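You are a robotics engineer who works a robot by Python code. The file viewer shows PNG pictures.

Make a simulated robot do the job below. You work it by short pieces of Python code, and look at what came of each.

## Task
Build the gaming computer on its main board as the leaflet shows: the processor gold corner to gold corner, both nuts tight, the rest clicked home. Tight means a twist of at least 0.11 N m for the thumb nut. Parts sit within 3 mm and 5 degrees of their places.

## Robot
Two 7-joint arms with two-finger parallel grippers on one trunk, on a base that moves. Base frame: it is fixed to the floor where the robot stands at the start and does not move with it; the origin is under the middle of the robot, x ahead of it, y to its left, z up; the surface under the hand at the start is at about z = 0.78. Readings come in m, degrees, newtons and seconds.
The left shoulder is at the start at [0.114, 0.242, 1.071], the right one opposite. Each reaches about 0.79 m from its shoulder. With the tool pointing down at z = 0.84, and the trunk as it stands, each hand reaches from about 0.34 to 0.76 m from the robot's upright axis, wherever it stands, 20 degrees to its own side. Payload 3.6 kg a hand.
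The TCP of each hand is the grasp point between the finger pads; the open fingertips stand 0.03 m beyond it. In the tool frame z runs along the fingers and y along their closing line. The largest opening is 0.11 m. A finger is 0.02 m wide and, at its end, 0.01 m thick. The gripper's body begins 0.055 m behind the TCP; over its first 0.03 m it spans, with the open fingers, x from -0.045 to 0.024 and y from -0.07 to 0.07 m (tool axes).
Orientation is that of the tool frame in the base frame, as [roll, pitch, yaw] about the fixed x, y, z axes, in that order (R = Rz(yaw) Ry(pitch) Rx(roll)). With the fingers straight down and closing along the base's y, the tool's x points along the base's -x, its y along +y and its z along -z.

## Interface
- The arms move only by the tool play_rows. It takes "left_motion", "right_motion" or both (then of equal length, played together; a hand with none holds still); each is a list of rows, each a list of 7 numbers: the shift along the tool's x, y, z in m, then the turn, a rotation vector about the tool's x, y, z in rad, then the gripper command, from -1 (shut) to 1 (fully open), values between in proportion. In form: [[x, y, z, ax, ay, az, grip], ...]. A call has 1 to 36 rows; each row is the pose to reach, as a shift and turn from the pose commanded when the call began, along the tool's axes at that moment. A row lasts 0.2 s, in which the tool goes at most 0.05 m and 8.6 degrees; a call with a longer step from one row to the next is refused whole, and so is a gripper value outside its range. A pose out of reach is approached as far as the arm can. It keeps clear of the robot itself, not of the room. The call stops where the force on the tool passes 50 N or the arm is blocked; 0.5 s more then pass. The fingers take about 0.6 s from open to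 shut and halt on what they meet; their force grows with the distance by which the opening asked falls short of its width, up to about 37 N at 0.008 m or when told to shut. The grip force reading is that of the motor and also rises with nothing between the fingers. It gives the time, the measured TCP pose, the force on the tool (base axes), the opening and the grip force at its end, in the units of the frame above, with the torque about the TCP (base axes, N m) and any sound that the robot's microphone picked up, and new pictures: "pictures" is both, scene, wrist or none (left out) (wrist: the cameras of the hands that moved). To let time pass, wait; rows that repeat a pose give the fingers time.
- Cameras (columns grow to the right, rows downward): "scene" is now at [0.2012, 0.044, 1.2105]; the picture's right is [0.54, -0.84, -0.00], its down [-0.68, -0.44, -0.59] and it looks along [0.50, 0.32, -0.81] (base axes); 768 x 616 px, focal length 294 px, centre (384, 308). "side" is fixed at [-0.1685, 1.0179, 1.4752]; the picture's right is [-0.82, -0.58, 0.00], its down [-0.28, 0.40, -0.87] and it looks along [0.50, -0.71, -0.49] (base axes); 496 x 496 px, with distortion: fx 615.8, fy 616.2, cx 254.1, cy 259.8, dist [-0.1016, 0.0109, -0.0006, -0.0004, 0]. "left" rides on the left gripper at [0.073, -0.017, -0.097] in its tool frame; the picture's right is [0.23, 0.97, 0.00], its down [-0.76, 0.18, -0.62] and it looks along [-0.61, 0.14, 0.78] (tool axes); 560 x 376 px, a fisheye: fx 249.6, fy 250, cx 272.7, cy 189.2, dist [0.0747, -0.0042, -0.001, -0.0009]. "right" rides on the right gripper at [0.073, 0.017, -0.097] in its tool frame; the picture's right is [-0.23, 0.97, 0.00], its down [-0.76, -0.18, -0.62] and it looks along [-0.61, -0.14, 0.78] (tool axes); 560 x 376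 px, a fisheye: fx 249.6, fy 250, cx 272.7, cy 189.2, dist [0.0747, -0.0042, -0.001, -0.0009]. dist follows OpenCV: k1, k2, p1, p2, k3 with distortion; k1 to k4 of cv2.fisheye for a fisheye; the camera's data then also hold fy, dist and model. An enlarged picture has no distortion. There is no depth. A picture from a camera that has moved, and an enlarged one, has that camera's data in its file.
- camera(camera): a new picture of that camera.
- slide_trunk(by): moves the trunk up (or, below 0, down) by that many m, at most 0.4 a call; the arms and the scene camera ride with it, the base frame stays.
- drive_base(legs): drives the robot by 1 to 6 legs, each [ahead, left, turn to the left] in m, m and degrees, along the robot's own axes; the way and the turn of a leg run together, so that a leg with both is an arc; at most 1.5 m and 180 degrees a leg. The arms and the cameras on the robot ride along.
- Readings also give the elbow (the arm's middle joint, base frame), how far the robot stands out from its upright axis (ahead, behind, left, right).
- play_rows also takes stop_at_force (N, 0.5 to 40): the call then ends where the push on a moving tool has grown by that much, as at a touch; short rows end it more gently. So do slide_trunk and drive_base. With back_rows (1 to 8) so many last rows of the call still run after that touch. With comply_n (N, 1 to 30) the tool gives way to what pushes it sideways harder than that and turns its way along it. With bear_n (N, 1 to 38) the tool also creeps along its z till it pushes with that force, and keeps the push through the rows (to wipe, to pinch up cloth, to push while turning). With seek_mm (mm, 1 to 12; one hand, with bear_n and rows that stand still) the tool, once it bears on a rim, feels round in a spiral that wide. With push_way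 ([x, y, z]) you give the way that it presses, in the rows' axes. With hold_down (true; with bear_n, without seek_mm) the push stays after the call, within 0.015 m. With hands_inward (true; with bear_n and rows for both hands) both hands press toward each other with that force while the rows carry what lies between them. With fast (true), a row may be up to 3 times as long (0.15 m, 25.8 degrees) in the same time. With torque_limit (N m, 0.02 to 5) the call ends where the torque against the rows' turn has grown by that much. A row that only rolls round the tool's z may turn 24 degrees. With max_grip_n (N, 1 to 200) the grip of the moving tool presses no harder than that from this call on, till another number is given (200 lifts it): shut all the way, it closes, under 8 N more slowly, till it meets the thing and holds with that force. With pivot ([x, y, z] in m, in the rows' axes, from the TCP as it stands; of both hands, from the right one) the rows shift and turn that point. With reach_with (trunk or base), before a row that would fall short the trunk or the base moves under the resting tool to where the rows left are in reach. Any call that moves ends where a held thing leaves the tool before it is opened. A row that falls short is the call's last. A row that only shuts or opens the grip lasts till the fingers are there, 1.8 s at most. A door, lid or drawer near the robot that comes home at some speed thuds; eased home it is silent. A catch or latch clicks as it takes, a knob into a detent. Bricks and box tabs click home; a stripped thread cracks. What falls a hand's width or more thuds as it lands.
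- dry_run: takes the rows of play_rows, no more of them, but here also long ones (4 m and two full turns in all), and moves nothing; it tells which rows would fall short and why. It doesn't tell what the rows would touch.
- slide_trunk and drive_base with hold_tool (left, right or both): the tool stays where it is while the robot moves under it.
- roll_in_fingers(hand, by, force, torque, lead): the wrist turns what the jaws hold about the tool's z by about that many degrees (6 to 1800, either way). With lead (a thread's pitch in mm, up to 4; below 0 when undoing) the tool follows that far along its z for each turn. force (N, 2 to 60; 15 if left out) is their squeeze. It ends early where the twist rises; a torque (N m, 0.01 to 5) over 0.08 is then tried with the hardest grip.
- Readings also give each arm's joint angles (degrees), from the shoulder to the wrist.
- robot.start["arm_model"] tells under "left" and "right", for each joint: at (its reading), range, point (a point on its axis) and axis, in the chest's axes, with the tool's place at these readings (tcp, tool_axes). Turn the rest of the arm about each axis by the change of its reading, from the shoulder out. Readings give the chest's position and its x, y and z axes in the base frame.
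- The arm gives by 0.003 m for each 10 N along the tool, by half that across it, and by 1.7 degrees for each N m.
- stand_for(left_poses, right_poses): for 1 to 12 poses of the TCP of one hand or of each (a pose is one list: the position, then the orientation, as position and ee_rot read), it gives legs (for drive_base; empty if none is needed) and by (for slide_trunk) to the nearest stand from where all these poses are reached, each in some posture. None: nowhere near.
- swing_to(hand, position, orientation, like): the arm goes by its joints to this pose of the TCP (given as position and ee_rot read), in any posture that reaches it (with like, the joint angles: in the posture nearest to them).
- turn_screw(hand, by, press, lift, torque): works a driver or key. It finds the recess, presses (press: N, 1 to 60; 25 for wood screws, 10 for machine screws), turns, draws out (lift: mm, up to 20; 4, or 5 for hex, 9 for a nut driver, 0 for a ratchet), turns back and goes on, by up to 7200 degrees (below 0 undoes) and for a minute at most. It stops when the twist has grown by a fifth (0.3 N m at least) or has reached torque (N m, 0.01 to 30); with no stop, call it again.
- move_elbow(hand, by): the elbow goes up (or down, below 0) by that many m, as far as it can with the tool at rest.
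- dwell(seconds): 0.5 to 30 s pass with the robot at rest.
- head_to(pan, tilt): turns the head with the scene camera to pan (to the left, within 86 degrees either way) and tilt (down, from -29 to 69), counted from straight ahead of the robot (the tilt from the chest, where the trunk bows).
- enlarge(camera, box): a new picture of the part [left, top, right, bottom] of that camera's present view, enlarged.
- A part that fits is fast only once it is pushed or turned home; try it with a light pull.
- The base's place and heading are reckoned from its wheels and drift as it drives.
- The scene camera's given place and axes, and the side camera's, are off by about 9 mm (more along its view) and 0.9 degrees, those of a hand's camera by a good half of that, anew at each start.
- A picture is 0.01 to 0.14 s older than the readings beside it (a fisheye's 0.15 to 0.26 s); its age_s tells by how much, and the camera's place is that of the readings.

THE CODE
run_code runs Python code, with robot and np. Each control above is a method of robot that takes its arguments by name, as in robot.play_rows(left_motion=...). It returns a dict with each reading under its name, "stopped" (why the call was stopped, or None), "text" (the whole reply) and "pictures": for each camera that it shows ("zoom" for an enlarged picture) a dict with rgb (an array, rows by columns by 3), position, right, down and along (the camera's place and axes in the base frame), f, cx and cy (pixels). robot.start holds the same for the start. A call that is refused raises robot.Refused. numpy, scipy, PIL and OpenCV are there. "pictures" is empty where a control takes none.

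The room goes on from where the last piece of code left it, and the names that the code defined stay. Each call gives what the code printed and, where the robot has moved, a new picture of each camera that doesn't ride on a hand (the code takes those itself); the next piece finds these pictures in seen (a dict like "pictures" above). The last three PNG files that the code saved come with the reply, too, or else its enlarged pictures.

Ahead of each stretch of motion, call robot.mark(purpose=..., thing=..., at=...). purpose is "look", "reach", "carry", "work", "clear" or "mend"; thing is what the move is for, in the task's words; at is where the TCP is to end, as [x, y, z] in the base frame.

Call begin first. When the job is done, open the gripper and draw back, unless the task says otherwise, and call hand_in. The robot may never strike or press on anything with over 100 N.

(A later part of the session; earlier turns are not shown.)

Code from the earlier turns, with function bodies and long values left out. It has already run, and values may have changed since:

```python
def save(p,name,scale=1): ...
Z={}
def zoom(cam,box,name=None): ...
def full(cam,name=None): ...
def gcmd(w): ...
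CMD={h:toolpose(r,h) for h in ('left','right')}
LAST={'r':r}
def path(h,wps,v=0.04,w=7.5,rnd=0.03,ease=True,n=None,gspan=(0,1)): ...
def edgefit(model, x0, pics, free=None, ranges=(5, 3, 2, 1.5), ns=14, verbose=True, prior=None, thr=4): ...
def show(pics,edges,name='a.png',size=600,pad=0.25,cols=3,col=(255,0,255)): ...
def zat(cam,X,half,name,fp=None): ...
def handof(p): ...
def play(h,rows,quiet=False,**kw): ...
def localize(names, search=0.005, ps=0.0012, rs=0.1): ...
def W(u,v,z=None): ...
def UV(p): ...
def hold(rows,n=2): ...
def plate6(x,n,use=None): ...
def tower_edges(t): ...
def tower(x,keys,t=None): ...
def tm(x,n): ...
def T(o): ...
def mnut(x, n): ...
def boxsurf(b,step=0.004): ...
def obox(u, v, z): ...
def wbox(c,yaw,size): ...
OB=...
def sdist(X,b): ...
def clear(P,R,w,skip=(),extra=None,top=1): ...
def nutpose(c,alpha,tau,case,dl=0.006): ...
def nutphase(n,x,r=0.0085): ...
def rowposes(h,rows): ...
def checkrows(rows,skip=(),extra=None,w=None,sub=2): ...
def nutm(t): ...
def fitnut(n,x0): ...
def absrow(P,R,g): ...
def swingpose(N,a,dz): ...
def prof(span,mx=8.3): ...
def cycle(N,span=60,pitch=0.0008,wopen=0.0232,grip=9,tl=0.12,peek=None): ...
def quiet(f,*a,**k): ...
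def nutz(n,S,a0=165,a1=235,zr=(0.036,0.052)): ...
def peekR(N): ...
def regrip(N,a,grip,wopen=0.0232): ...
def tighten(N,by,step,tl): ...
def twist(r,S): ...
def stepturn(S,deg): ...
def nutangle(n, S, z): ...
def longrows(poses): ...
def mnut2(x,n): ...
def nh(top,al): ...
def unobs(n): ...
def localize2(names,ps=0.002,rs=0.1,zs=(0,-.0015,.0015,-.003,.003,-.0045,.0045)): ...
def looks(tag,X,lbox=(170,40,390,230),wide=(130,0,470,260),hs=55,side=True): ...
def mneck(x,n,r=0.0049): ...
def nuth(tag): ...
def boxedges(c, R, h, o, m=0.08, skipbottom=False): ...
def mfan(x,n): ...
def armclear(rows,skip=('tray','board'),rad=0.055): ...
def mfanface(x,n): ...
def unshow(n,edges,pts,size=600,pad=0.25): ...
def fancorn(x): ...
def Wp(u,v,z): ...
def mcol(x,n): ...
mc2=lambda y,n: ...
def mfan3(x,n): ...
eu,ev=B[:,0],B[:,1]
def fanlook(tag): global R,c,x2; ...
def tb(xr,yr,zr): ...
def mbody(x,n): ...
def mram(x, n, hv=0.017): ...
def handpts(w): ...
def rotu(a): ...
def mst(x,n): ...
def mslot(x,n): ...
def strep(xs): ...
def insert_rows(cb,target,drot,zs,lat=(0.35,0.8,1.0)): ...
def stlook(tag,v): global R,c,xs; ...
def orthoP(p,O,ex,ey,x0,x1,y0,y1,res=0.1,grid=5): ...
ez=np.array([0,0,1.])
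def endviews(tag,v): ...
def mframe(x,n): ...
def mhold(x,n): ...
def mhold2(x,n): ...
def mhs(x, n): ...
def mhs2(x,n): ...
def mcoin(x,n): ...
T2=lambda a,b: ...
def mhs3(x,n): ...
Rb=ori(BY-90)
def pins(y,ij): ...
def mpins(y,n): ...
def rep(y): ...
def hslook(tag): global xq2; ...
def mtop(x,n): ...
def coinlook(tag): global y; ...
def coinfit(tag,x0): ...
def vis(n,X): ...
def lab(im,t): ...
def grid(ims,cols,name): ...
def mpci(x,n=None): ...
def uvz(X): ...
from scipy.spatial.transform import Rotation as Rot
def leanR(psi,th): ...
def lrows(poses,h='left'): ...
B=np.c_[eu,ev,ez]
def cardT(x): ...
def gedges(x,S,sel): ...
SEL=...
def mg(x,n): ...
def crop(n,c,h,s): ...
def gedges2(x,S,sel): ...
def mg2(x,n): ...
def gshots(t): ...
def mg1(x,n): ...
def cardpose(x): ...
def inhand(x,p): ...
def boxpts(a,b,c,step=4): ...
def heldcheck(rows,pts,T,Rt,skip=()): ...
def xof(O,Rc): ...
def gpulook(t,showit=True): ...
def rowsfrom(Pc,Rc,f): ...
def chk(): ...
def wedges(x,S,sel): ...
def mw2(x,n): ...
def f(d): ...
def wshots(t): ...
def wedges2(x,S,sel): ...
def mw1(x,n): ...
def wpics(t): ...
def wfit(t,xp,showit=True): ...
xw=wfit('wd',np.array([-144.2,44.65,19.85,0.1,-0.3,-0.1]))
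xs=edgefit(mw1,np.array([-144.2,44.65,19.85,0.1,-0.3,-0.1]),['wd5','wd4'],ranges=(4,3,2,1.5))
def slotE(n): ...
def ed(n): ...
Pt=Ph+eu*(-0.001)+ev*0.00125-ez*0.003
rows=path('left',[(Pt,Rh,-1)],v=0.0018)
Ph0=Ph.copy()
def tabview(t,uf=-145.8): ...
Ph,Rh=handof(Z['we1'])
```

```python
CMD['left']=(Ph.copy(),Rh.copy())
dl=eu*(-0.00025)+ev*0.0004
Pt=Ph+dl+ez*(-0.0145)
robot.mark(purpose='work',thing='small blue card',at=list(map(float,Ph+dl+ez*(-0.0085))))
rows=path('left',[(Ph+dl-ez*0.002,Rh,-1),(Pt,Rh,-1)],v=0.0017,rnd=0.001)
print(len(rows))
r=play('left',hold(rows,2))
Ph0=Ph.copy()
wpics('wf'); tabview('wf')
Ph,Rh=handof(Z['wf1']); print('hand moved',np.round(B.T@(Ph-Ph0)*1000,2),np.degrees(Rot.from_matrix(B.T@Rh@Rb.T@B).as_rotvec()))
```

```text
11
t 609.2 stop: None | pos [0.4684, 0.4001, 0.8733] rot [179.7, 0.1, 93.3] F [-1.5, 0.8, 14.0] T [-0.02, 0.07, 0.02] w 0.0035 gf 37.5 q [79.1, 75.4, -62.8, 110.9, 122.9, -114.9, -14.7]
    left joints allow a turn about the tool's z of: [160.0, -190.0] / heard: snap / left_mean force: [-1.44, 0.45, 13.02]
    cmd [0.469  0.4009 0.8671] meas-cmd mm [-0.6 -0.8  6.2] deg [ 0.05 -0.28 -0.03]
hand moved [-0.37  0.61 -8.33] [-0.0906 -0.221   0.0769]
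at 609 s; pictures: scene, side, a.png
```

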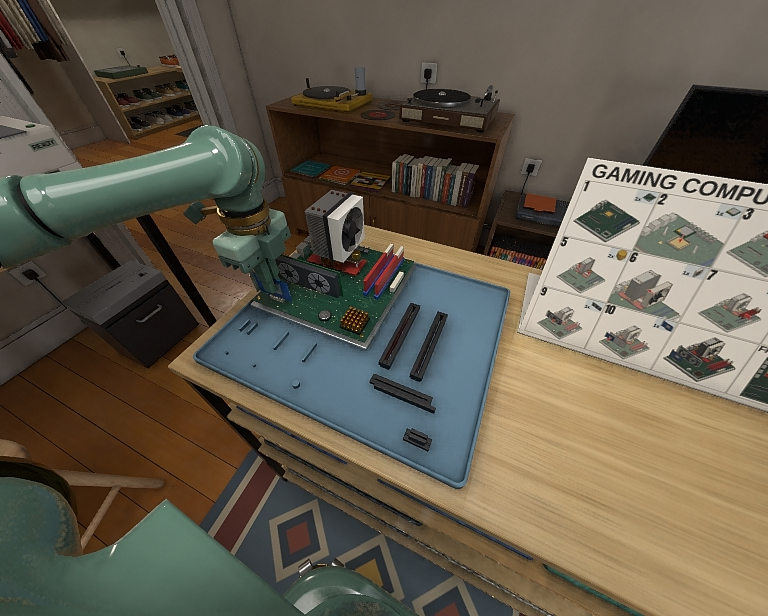

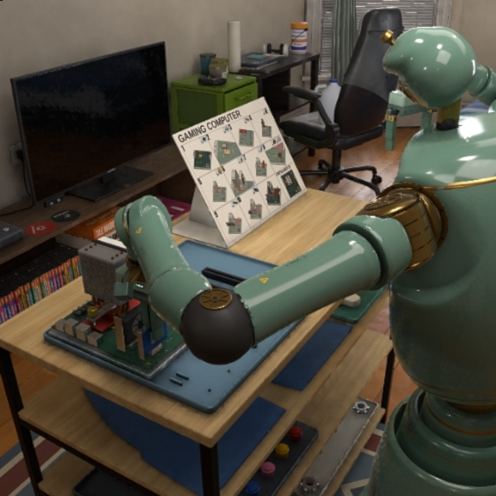

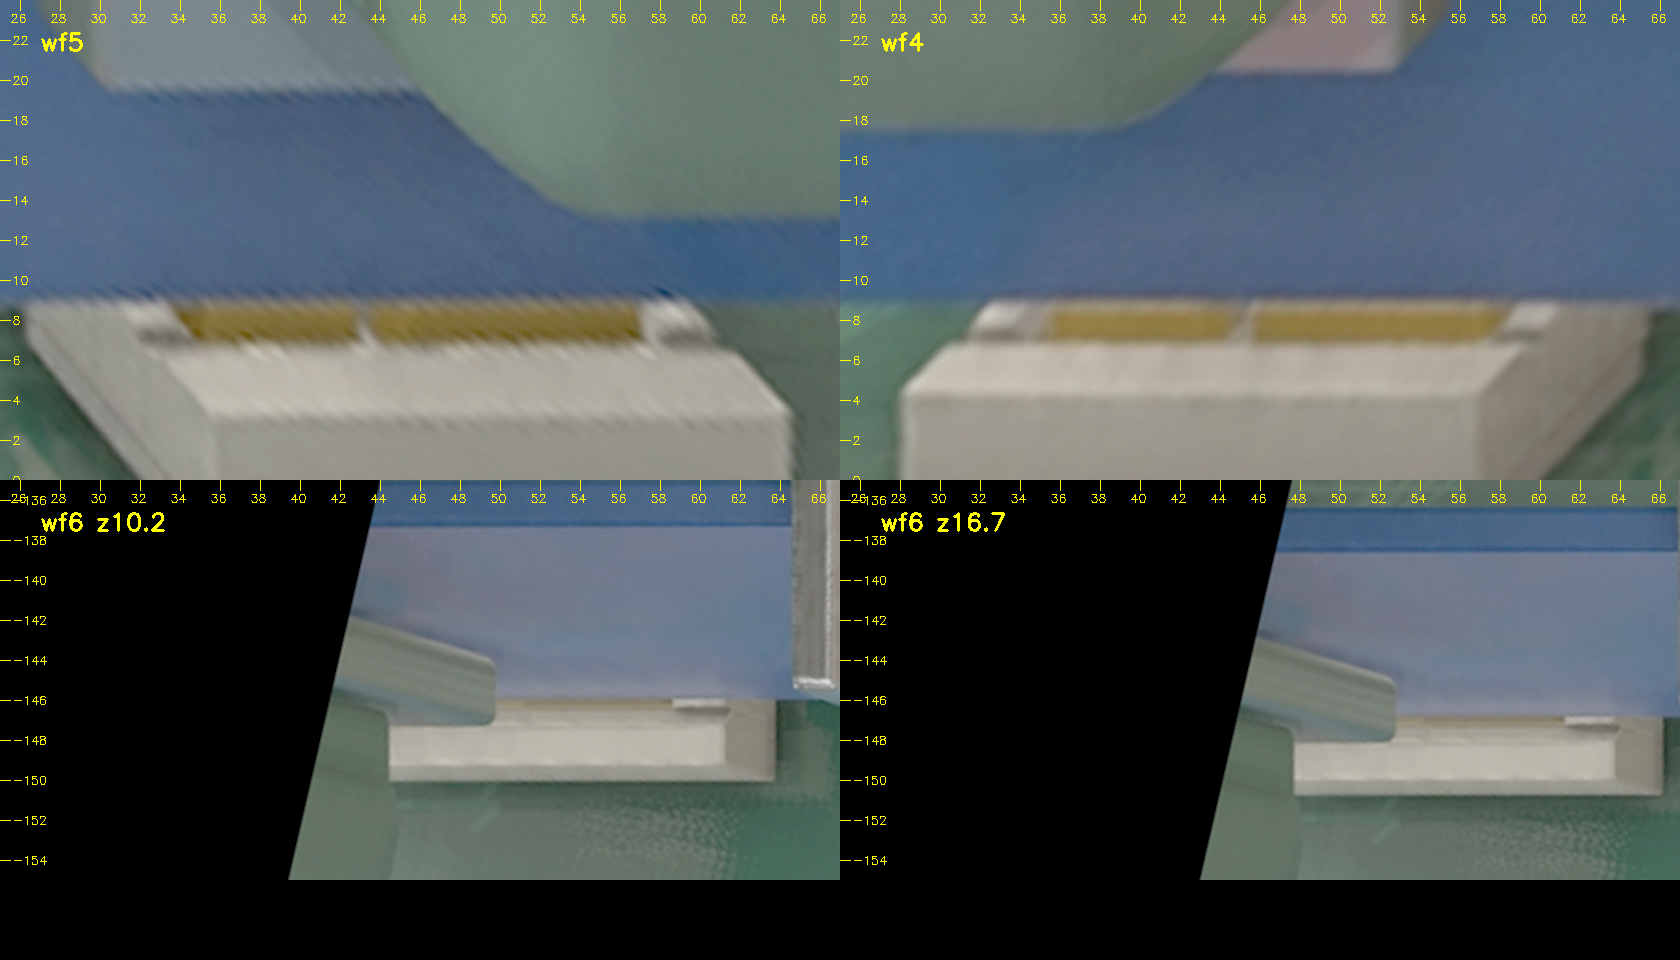

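```python
OB['wifi']=obox((-149,-144),(11,85),(8,55)); OB['wifib']=obox((-153.2,-143),(85,86.3),(9,67))
P0,R0=CMD['left']
Pun=P0+ez*0.0062
g18=gcmd(0.018)
Pend=np.array([0.37,0.43,1.03])
robot.mark(purpose='clear',thing='small blue card',at=list(map(float,Pend)))
rows=lrows([(P0+ez*0.003,R0,-1),(Pun,R0,-1),(Pun,R0,g18),(Pun,R0,g18)])
r=play('left',rows)
assert r['stopped'] is None and r['left_gripper_width']>0.015
wps=[(Pun+ez*0.06,Rb,g18),(np.array([0.44,0.41,0.99]),Rb,0.3),(Pend,Rb,1.0)]
rows=path('left',wps,v=0.024,rnd=0.02)
checkrows(rows,skip=('holder','board')); armclear(rows)
d=robot.dry_run(left_motion=rows)['text']; print(d)
if 'every row is in reach' in d:
    r=play('left',hold(rows,1))
zat('scene',Wp(-110,20,30),52,'fz1'); zat('scene',Wp(-70,-110,10),58,'fz2'); zat('scene',Wp(0,-10,70),62,'fz3'); zat('side',Wp(-60,0,40),85,'fz4')
fp=full('left','fz0'); save(fp,'c.png',2)
grid([Z['fz1']['rgb'],Z['fz2']['rgb']],2,'a.png'); grid([Z['fz3']['rgb'],Z['fz4']['rgb']],2,'b.png')
```

```text
t 610.3 stop: None | pos [0.4669, 0.4013, 0.8732] rot [179.6, 0.3, 93.4] F [0.2, -0.1, -0.6] T [0.0, 0.0, -0.03] w 0.0175 gf 0.1 q [79.1, 75.7, -62.7, 111.4, 122.9, -114.8, -14.6]
    left joints allow a turn about the tool's z of: [180.0, -190.0] / left_mean force: [-0.05, 0.0, 0.21]
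    cmd [0.469  0.4009 0.8733] meas-cmd mm [-2.1  0.4 -0.1] deg [-0.14 -0.39  0.07]
11 rows; nearest: [((5.9, 'tips', 'wifi'), 0.5), ((21.2, 'tips', 'gpu'), 3.0), ((42.8, 'tips', 'gpub'), 4.5), ((110.4, 'tips', 'wifib'), 9.0)]
arm nearest (101, 'fins', 0) end q [ 128.   89.  -83.  120.  164. -155.   14.] elbow [0.142 0.553 1.091]
left hand would fall short: row 10, 11 (row 10: joint 5 at its end (1 is at the shoulder); short by 0.007 m and 0.0 degrees; another posture of the arm reaches the last pose; with reach_with the robot looks for a place from which the rows are in reach)
at 610 s; pictures: scene, side, c.png, a.png, b.png
```

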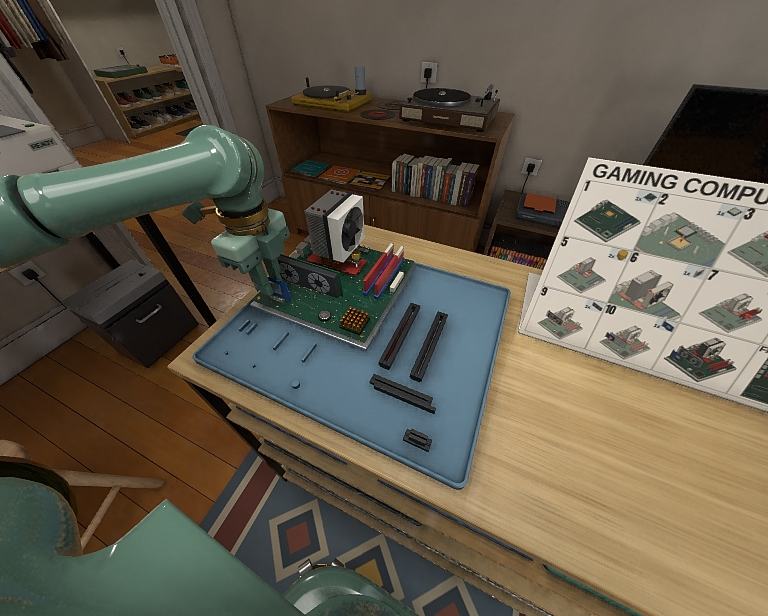

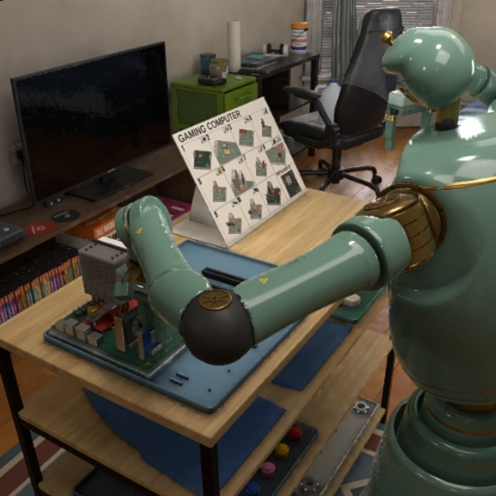

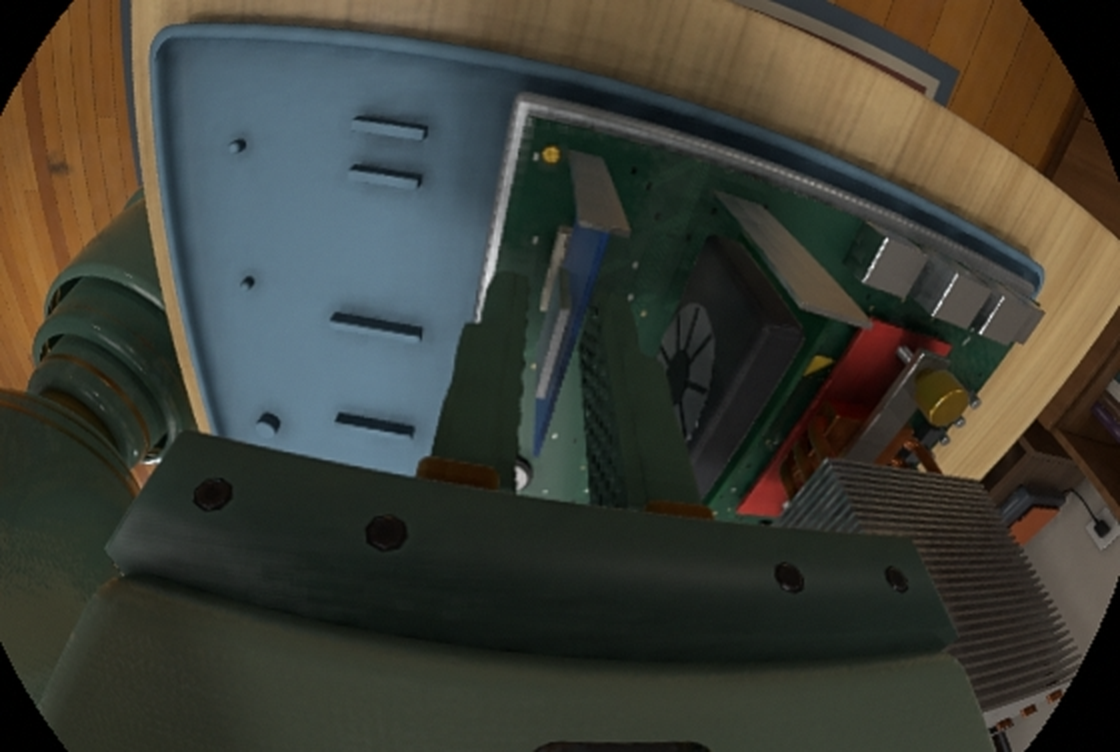

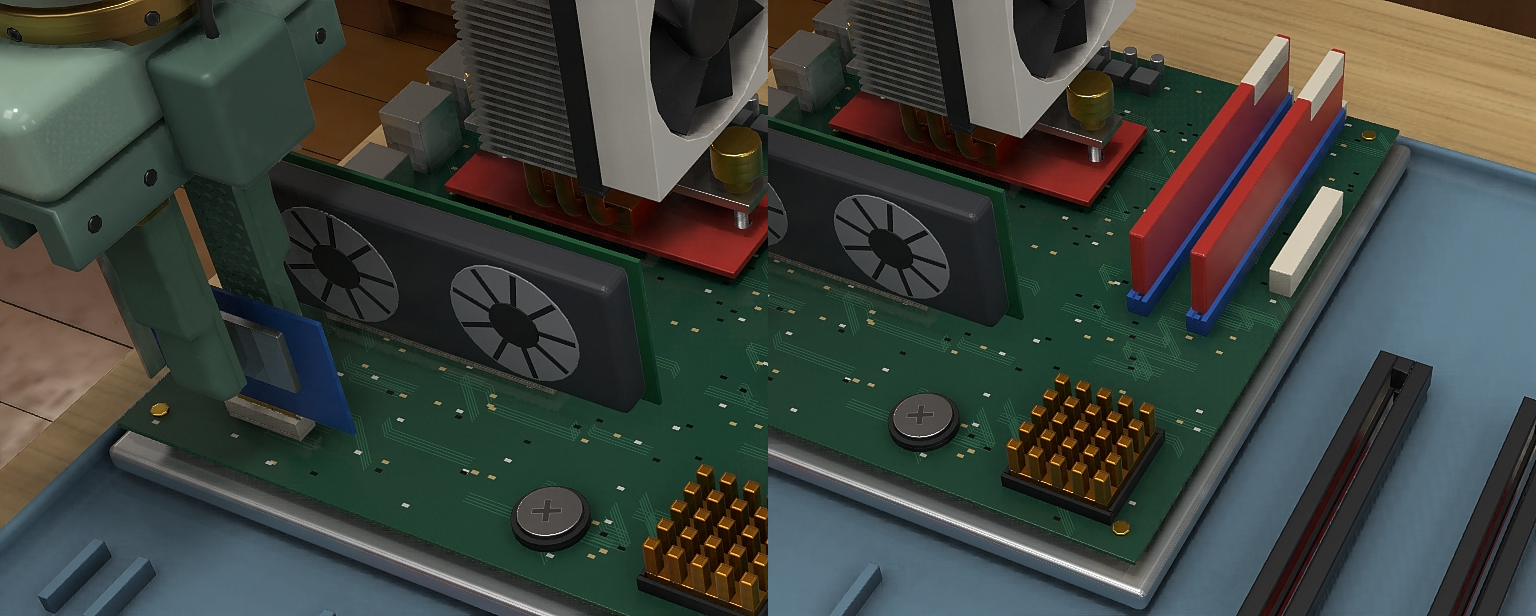

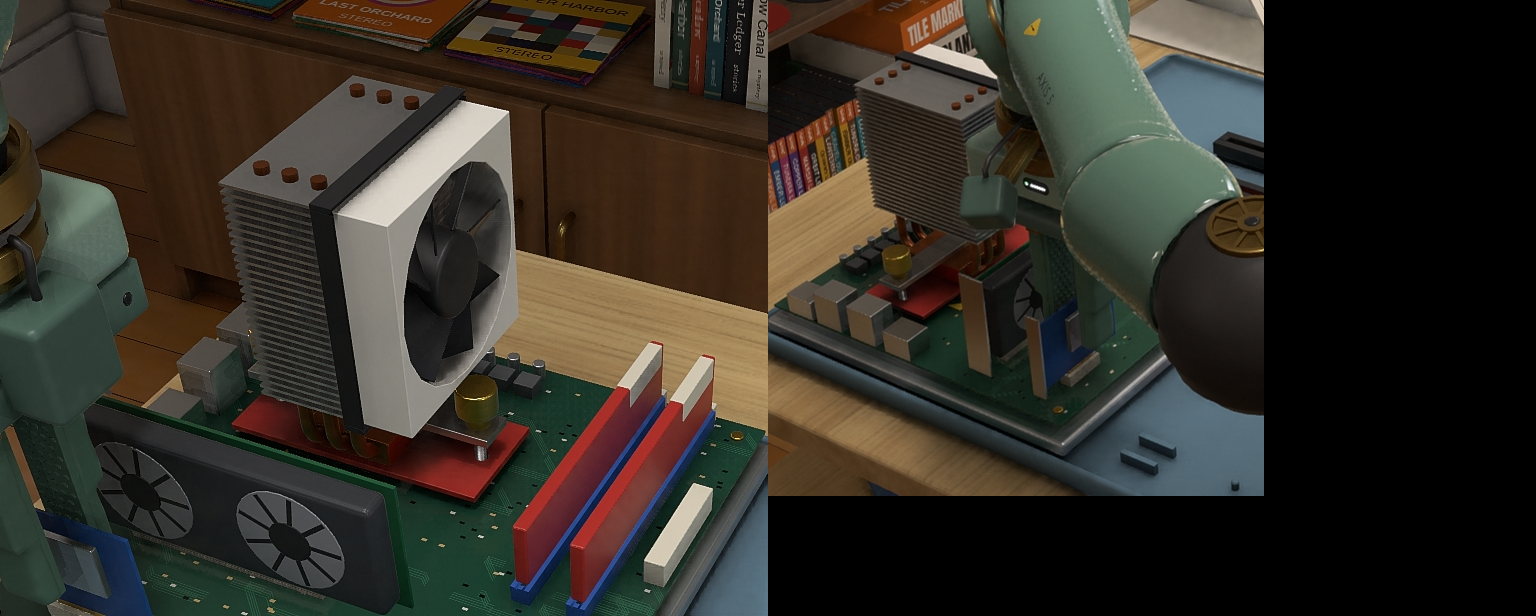

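```python
P0,R0=CMD['left']
ok=None
for Pend,tl in [(np.array([0.385,0.43,1.0]),25),(np.array([0.39,0.42,0.99]),35),(np.array([0.40,0.42,0.98]),20),(np.array([0.39,0.40,0.97]),10)]:
    Re=Rot.from_rotvec(-np.radians(tl)*ev).as_matrix()@Rb
    Rm=Rot.from_rotvec(-np.radians(tl*0.4)*ev).as_matrix()@Rb
    wps=[(P0+ez*0.055,Rb,g18),(np.array([0.445,0.408,0.965]),Rm,0.2),(Pend,Re,1.0)]
    rows=path('left',wps,v=0.022,rnd=0.02)
    d=robot.dry_run(left_motion=rows)['text']; print(Pend,tl,np.round(Re[:,2],2),d)
    if 'every row is in reach' in d: ok=rows; break
checkrows(ok,skip=('holder','board')); armclear(ok)
for rw in ok: print(np.round(uvz(P0+R0@np.array(rw[:3])),1),round(rw[6],2))
```

```text
[0.385 0.43  1.   ] 25 [ 0.42  0.02 -0.91] every row is in reach
10 rows; nearest: [((5.9, 'tips', 'wifi'), 0.5), ((24.5, 'tips', 'gpu'), 3.5), ((38.6, 'tips', 'gpub'), 4.5), ((114.9, 'tips', 'wifib'), 9.5)]
arm nearest (101, 'fins', 0) end q [ 92. 107. -57. 135. 123. -97. -26.] elbow [0.051 0.547 1.105]
[-147.1   46.2   67.6] -0.67
[-147.1   46.2   82.7] -0.67
[-147.5   46.3  104.1] -0.67
[-152.9   48.2  123.9] -0.48
[-163.7   52.2  141.7] -0.06
[-177.7   57.8  156.2] 0.29
[-194.6   65.   167.2] 0.53
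[-212.    72.4  177.5] 0.76
[-224.1   77.7  184.8] 0.93
[-229.3   79.9  187.9] 1.0
at 610 s; pictures: scene, side
```

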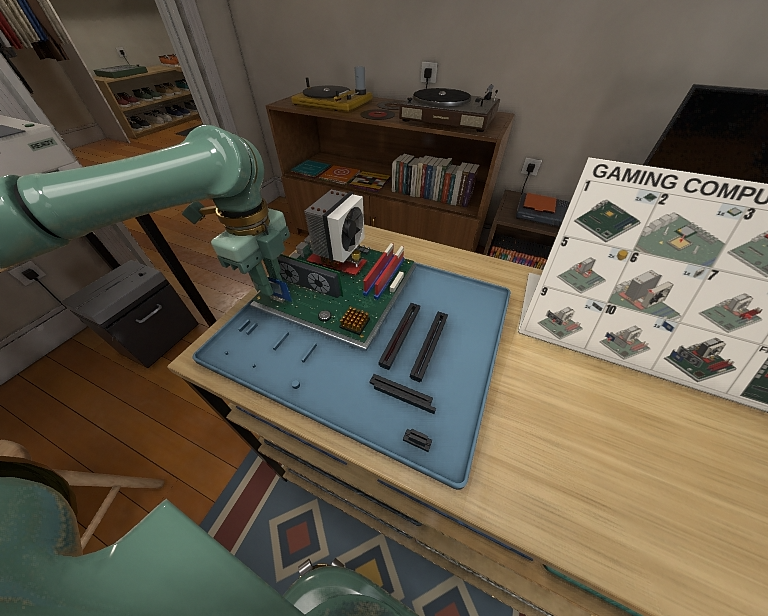

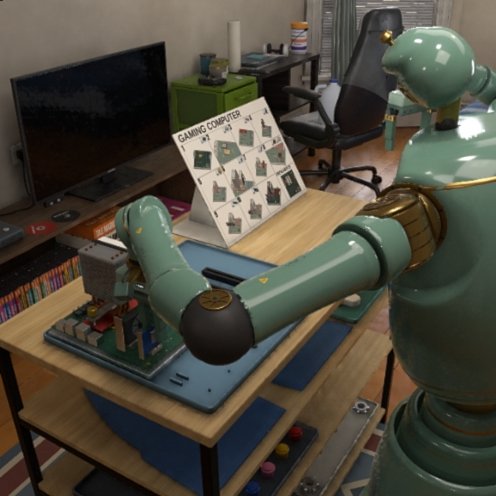

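```python
robot.mark(purpose='clear',thing='small blue card',at=list(map(float,Pend)))
r=play('left',ok)
zat('scene',Wp(-110,20,30),52,'fz1'); zat('scene',Wp(-70,-110,10),58,'fz2'); zat('scene',Wp(-40,-20,50),85,'fz3'); zat('side',Wp(-60,0,40),85,'fz4')
fp=full('left','fz0')
zoom('left',(180,90,400,310),'fz5')
zoom('scene',(660,325,745,395),'fz6')
grid([Z['fz1']['rgb'],Z['fz2']['rgb']],2,'a.png'); grid([Z['fz3']['rgb'],Z['fz6']['rgb']],2,'b.png'); grid([Z['fz4']['rgb'],Z['fz5']['rgb'],fp['rgb']],3,'c.png')
```

```text
t 612.7 stop: None | pos [0.3836, 0.4278, 0.9993] rot [154.6, 0.1, 93.2] F [-0.3, 0.2, -0.1] T [0.03, -0.02, -0.02] w 0.1101 gf 0.1 q [91.6, 108.0, -57.3, 136.2, 121.9, -95.0, -27.1]
    left joints allow a turn about the tool's z of: [150.0, -240.0]
    cmd [0.385 0.43  1.   ] meas-cmd mm [-1.4 -2.2 -0.7] deg [-0.08 -0.4   0.  ]
at 613 s; pictures: scene, side, a.png, b.png, c.png
```

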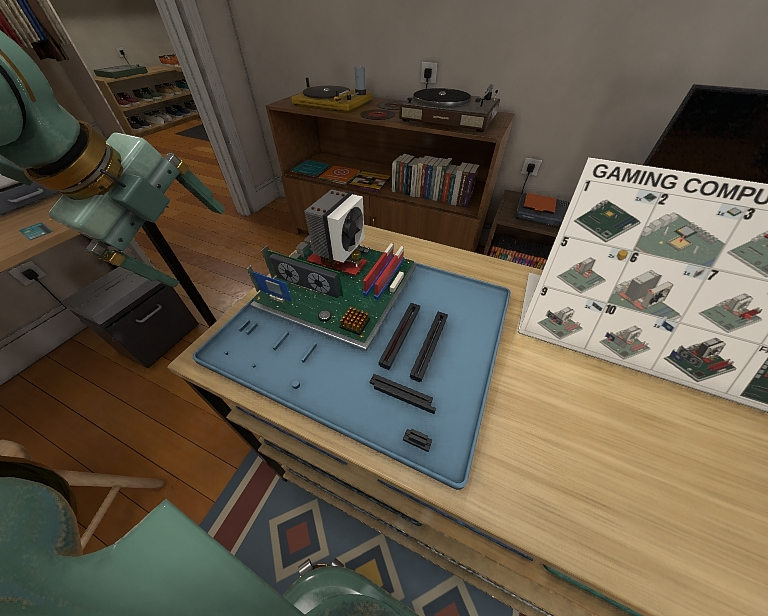

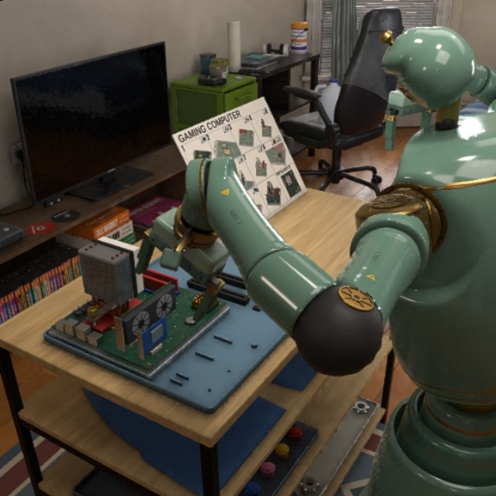

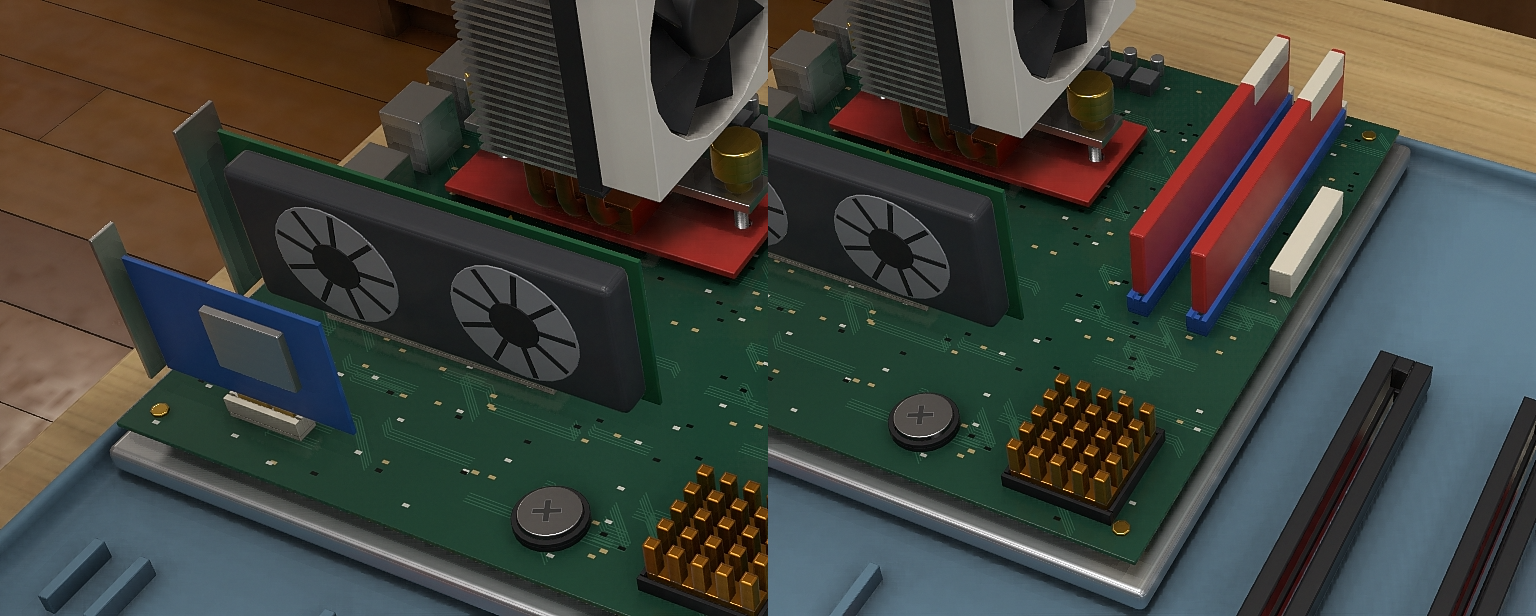

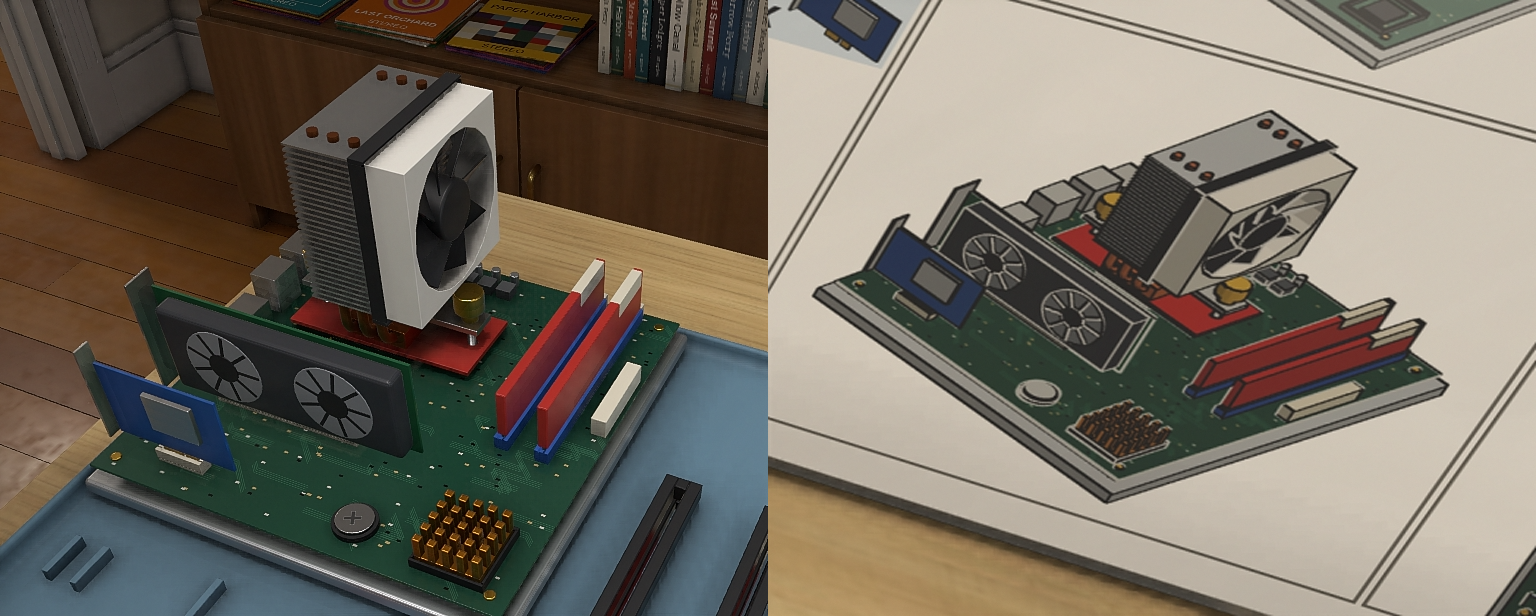

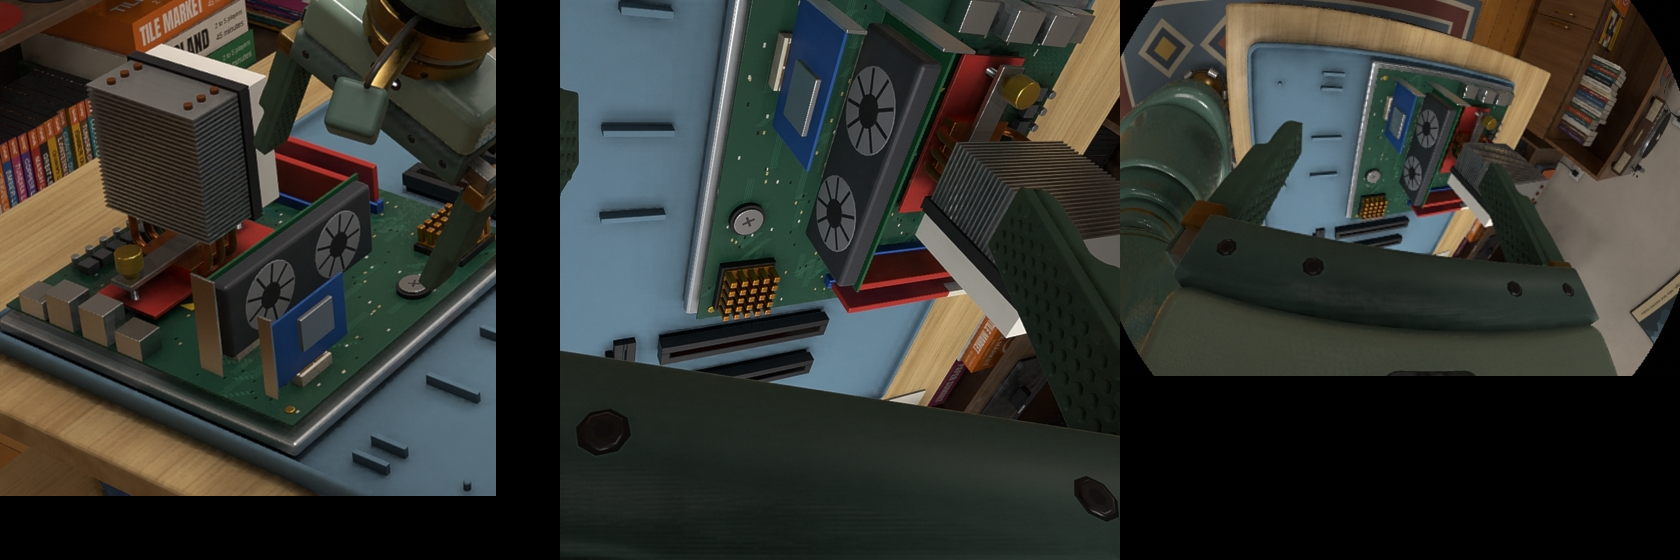

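```python
zat('scene',Wp(-100,-35,35),32,'fya'); zat('scene',Wp(-100,55,35),32,'fy5'); zat('scene',Wp(-146,46,30),28,'fy6'); zat('scene',Wp(-145,-60,4),20,'fy7')
zat('side',Wp(-115,40,30),45,'fy4')
quiet(localize,['fz1','fz2','fya','fy5','fy6','fy7']); quiet(localize,['fy4','fz4'])
SEL['fya']=SEL['gda']; SEL['fy5']=[('brF1',20,66),('fan1',150,390),('topB',0,60)]; SEL['fy4']=[('brR1',2,66),'brT0','brB1',('topB',-80,50),('fan0',30,200)]
xg=edgefit(mg1,np.array([-93,15,9.6,0,-0.2,0]),['fya','fy5','fy4'],ranges=(4,3,2,1.5))
SEL['fy6']=[('topB',-33,35),('endB',2,43),('botF',-33,-16),('botF',16,37),('joint',2,42),('brF1',2,50)]
Z['fy8']=Z['fy4']; SEL['fy8']=[('topB',-30,22),('endF',2,43),('botF',-33,-16),('botF',16,30),('brR1',2,55),'brB1','brT0']
xw=edgefit(mw1,np.array([-145,46,9.0,0,-0.2,0]),['fy6','fy8'],ranges=(4,3,2,1.5))
print('gpu',np.round(xg,2),'small',np.round(xw,2))
a=zoom('side',(165,90,315,250),'fy9')
grid([Z['fy7']['rgb'],Z['fy4']['rgb']],2,'a.png')
print(LAST['left_gripper_width'],LAST['right_gripper_width'])
```

```text
fit [-93.3731  14.9649   9.8075   0.0194  -1.2048   0.0472] {'fya': (256, 0.25), 'fy5': (274, 0.27), 'fy4': (235, 0.22)}
fit [-145.3171   46.1056    9.3829   -0.5071    0.4303   -0.2899] {'fy6': (99, 0.34), 'fy8': (116, 0.53)}
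gpu [-93.37  14.96   9.81   0.02  -1.2    0.05] small [-145.32   46.11    9.38   -0.51    0.43   -0.29]
Traceback (most recent call last):
  File "code226", line 12, in <module>
    print(LAST['left_gripper_width'],LAST['right_gripper_width'])
          ~~~~^^^^^^^^^^^^^^^^^^^^^^
KeyError: 'left_gripper_width'
at 613 s; pictures: a.png
```

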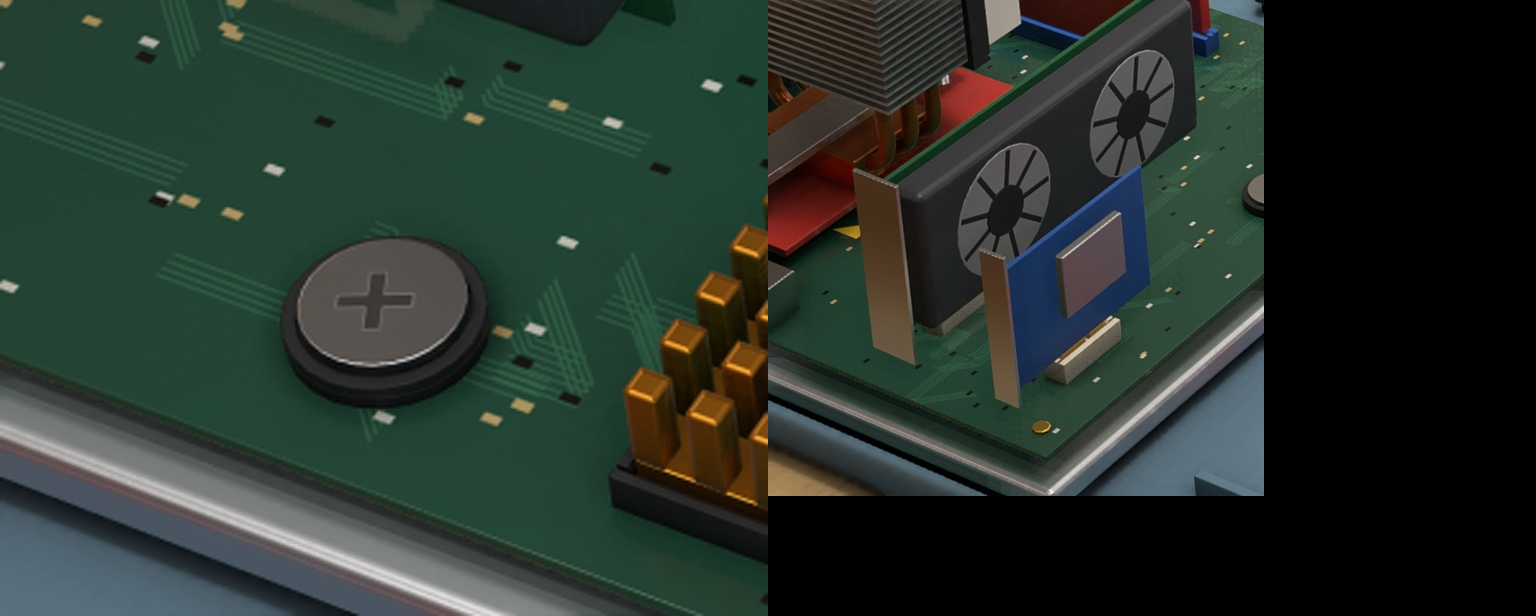

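Request:
hand_in()

```text
Handed in.
```

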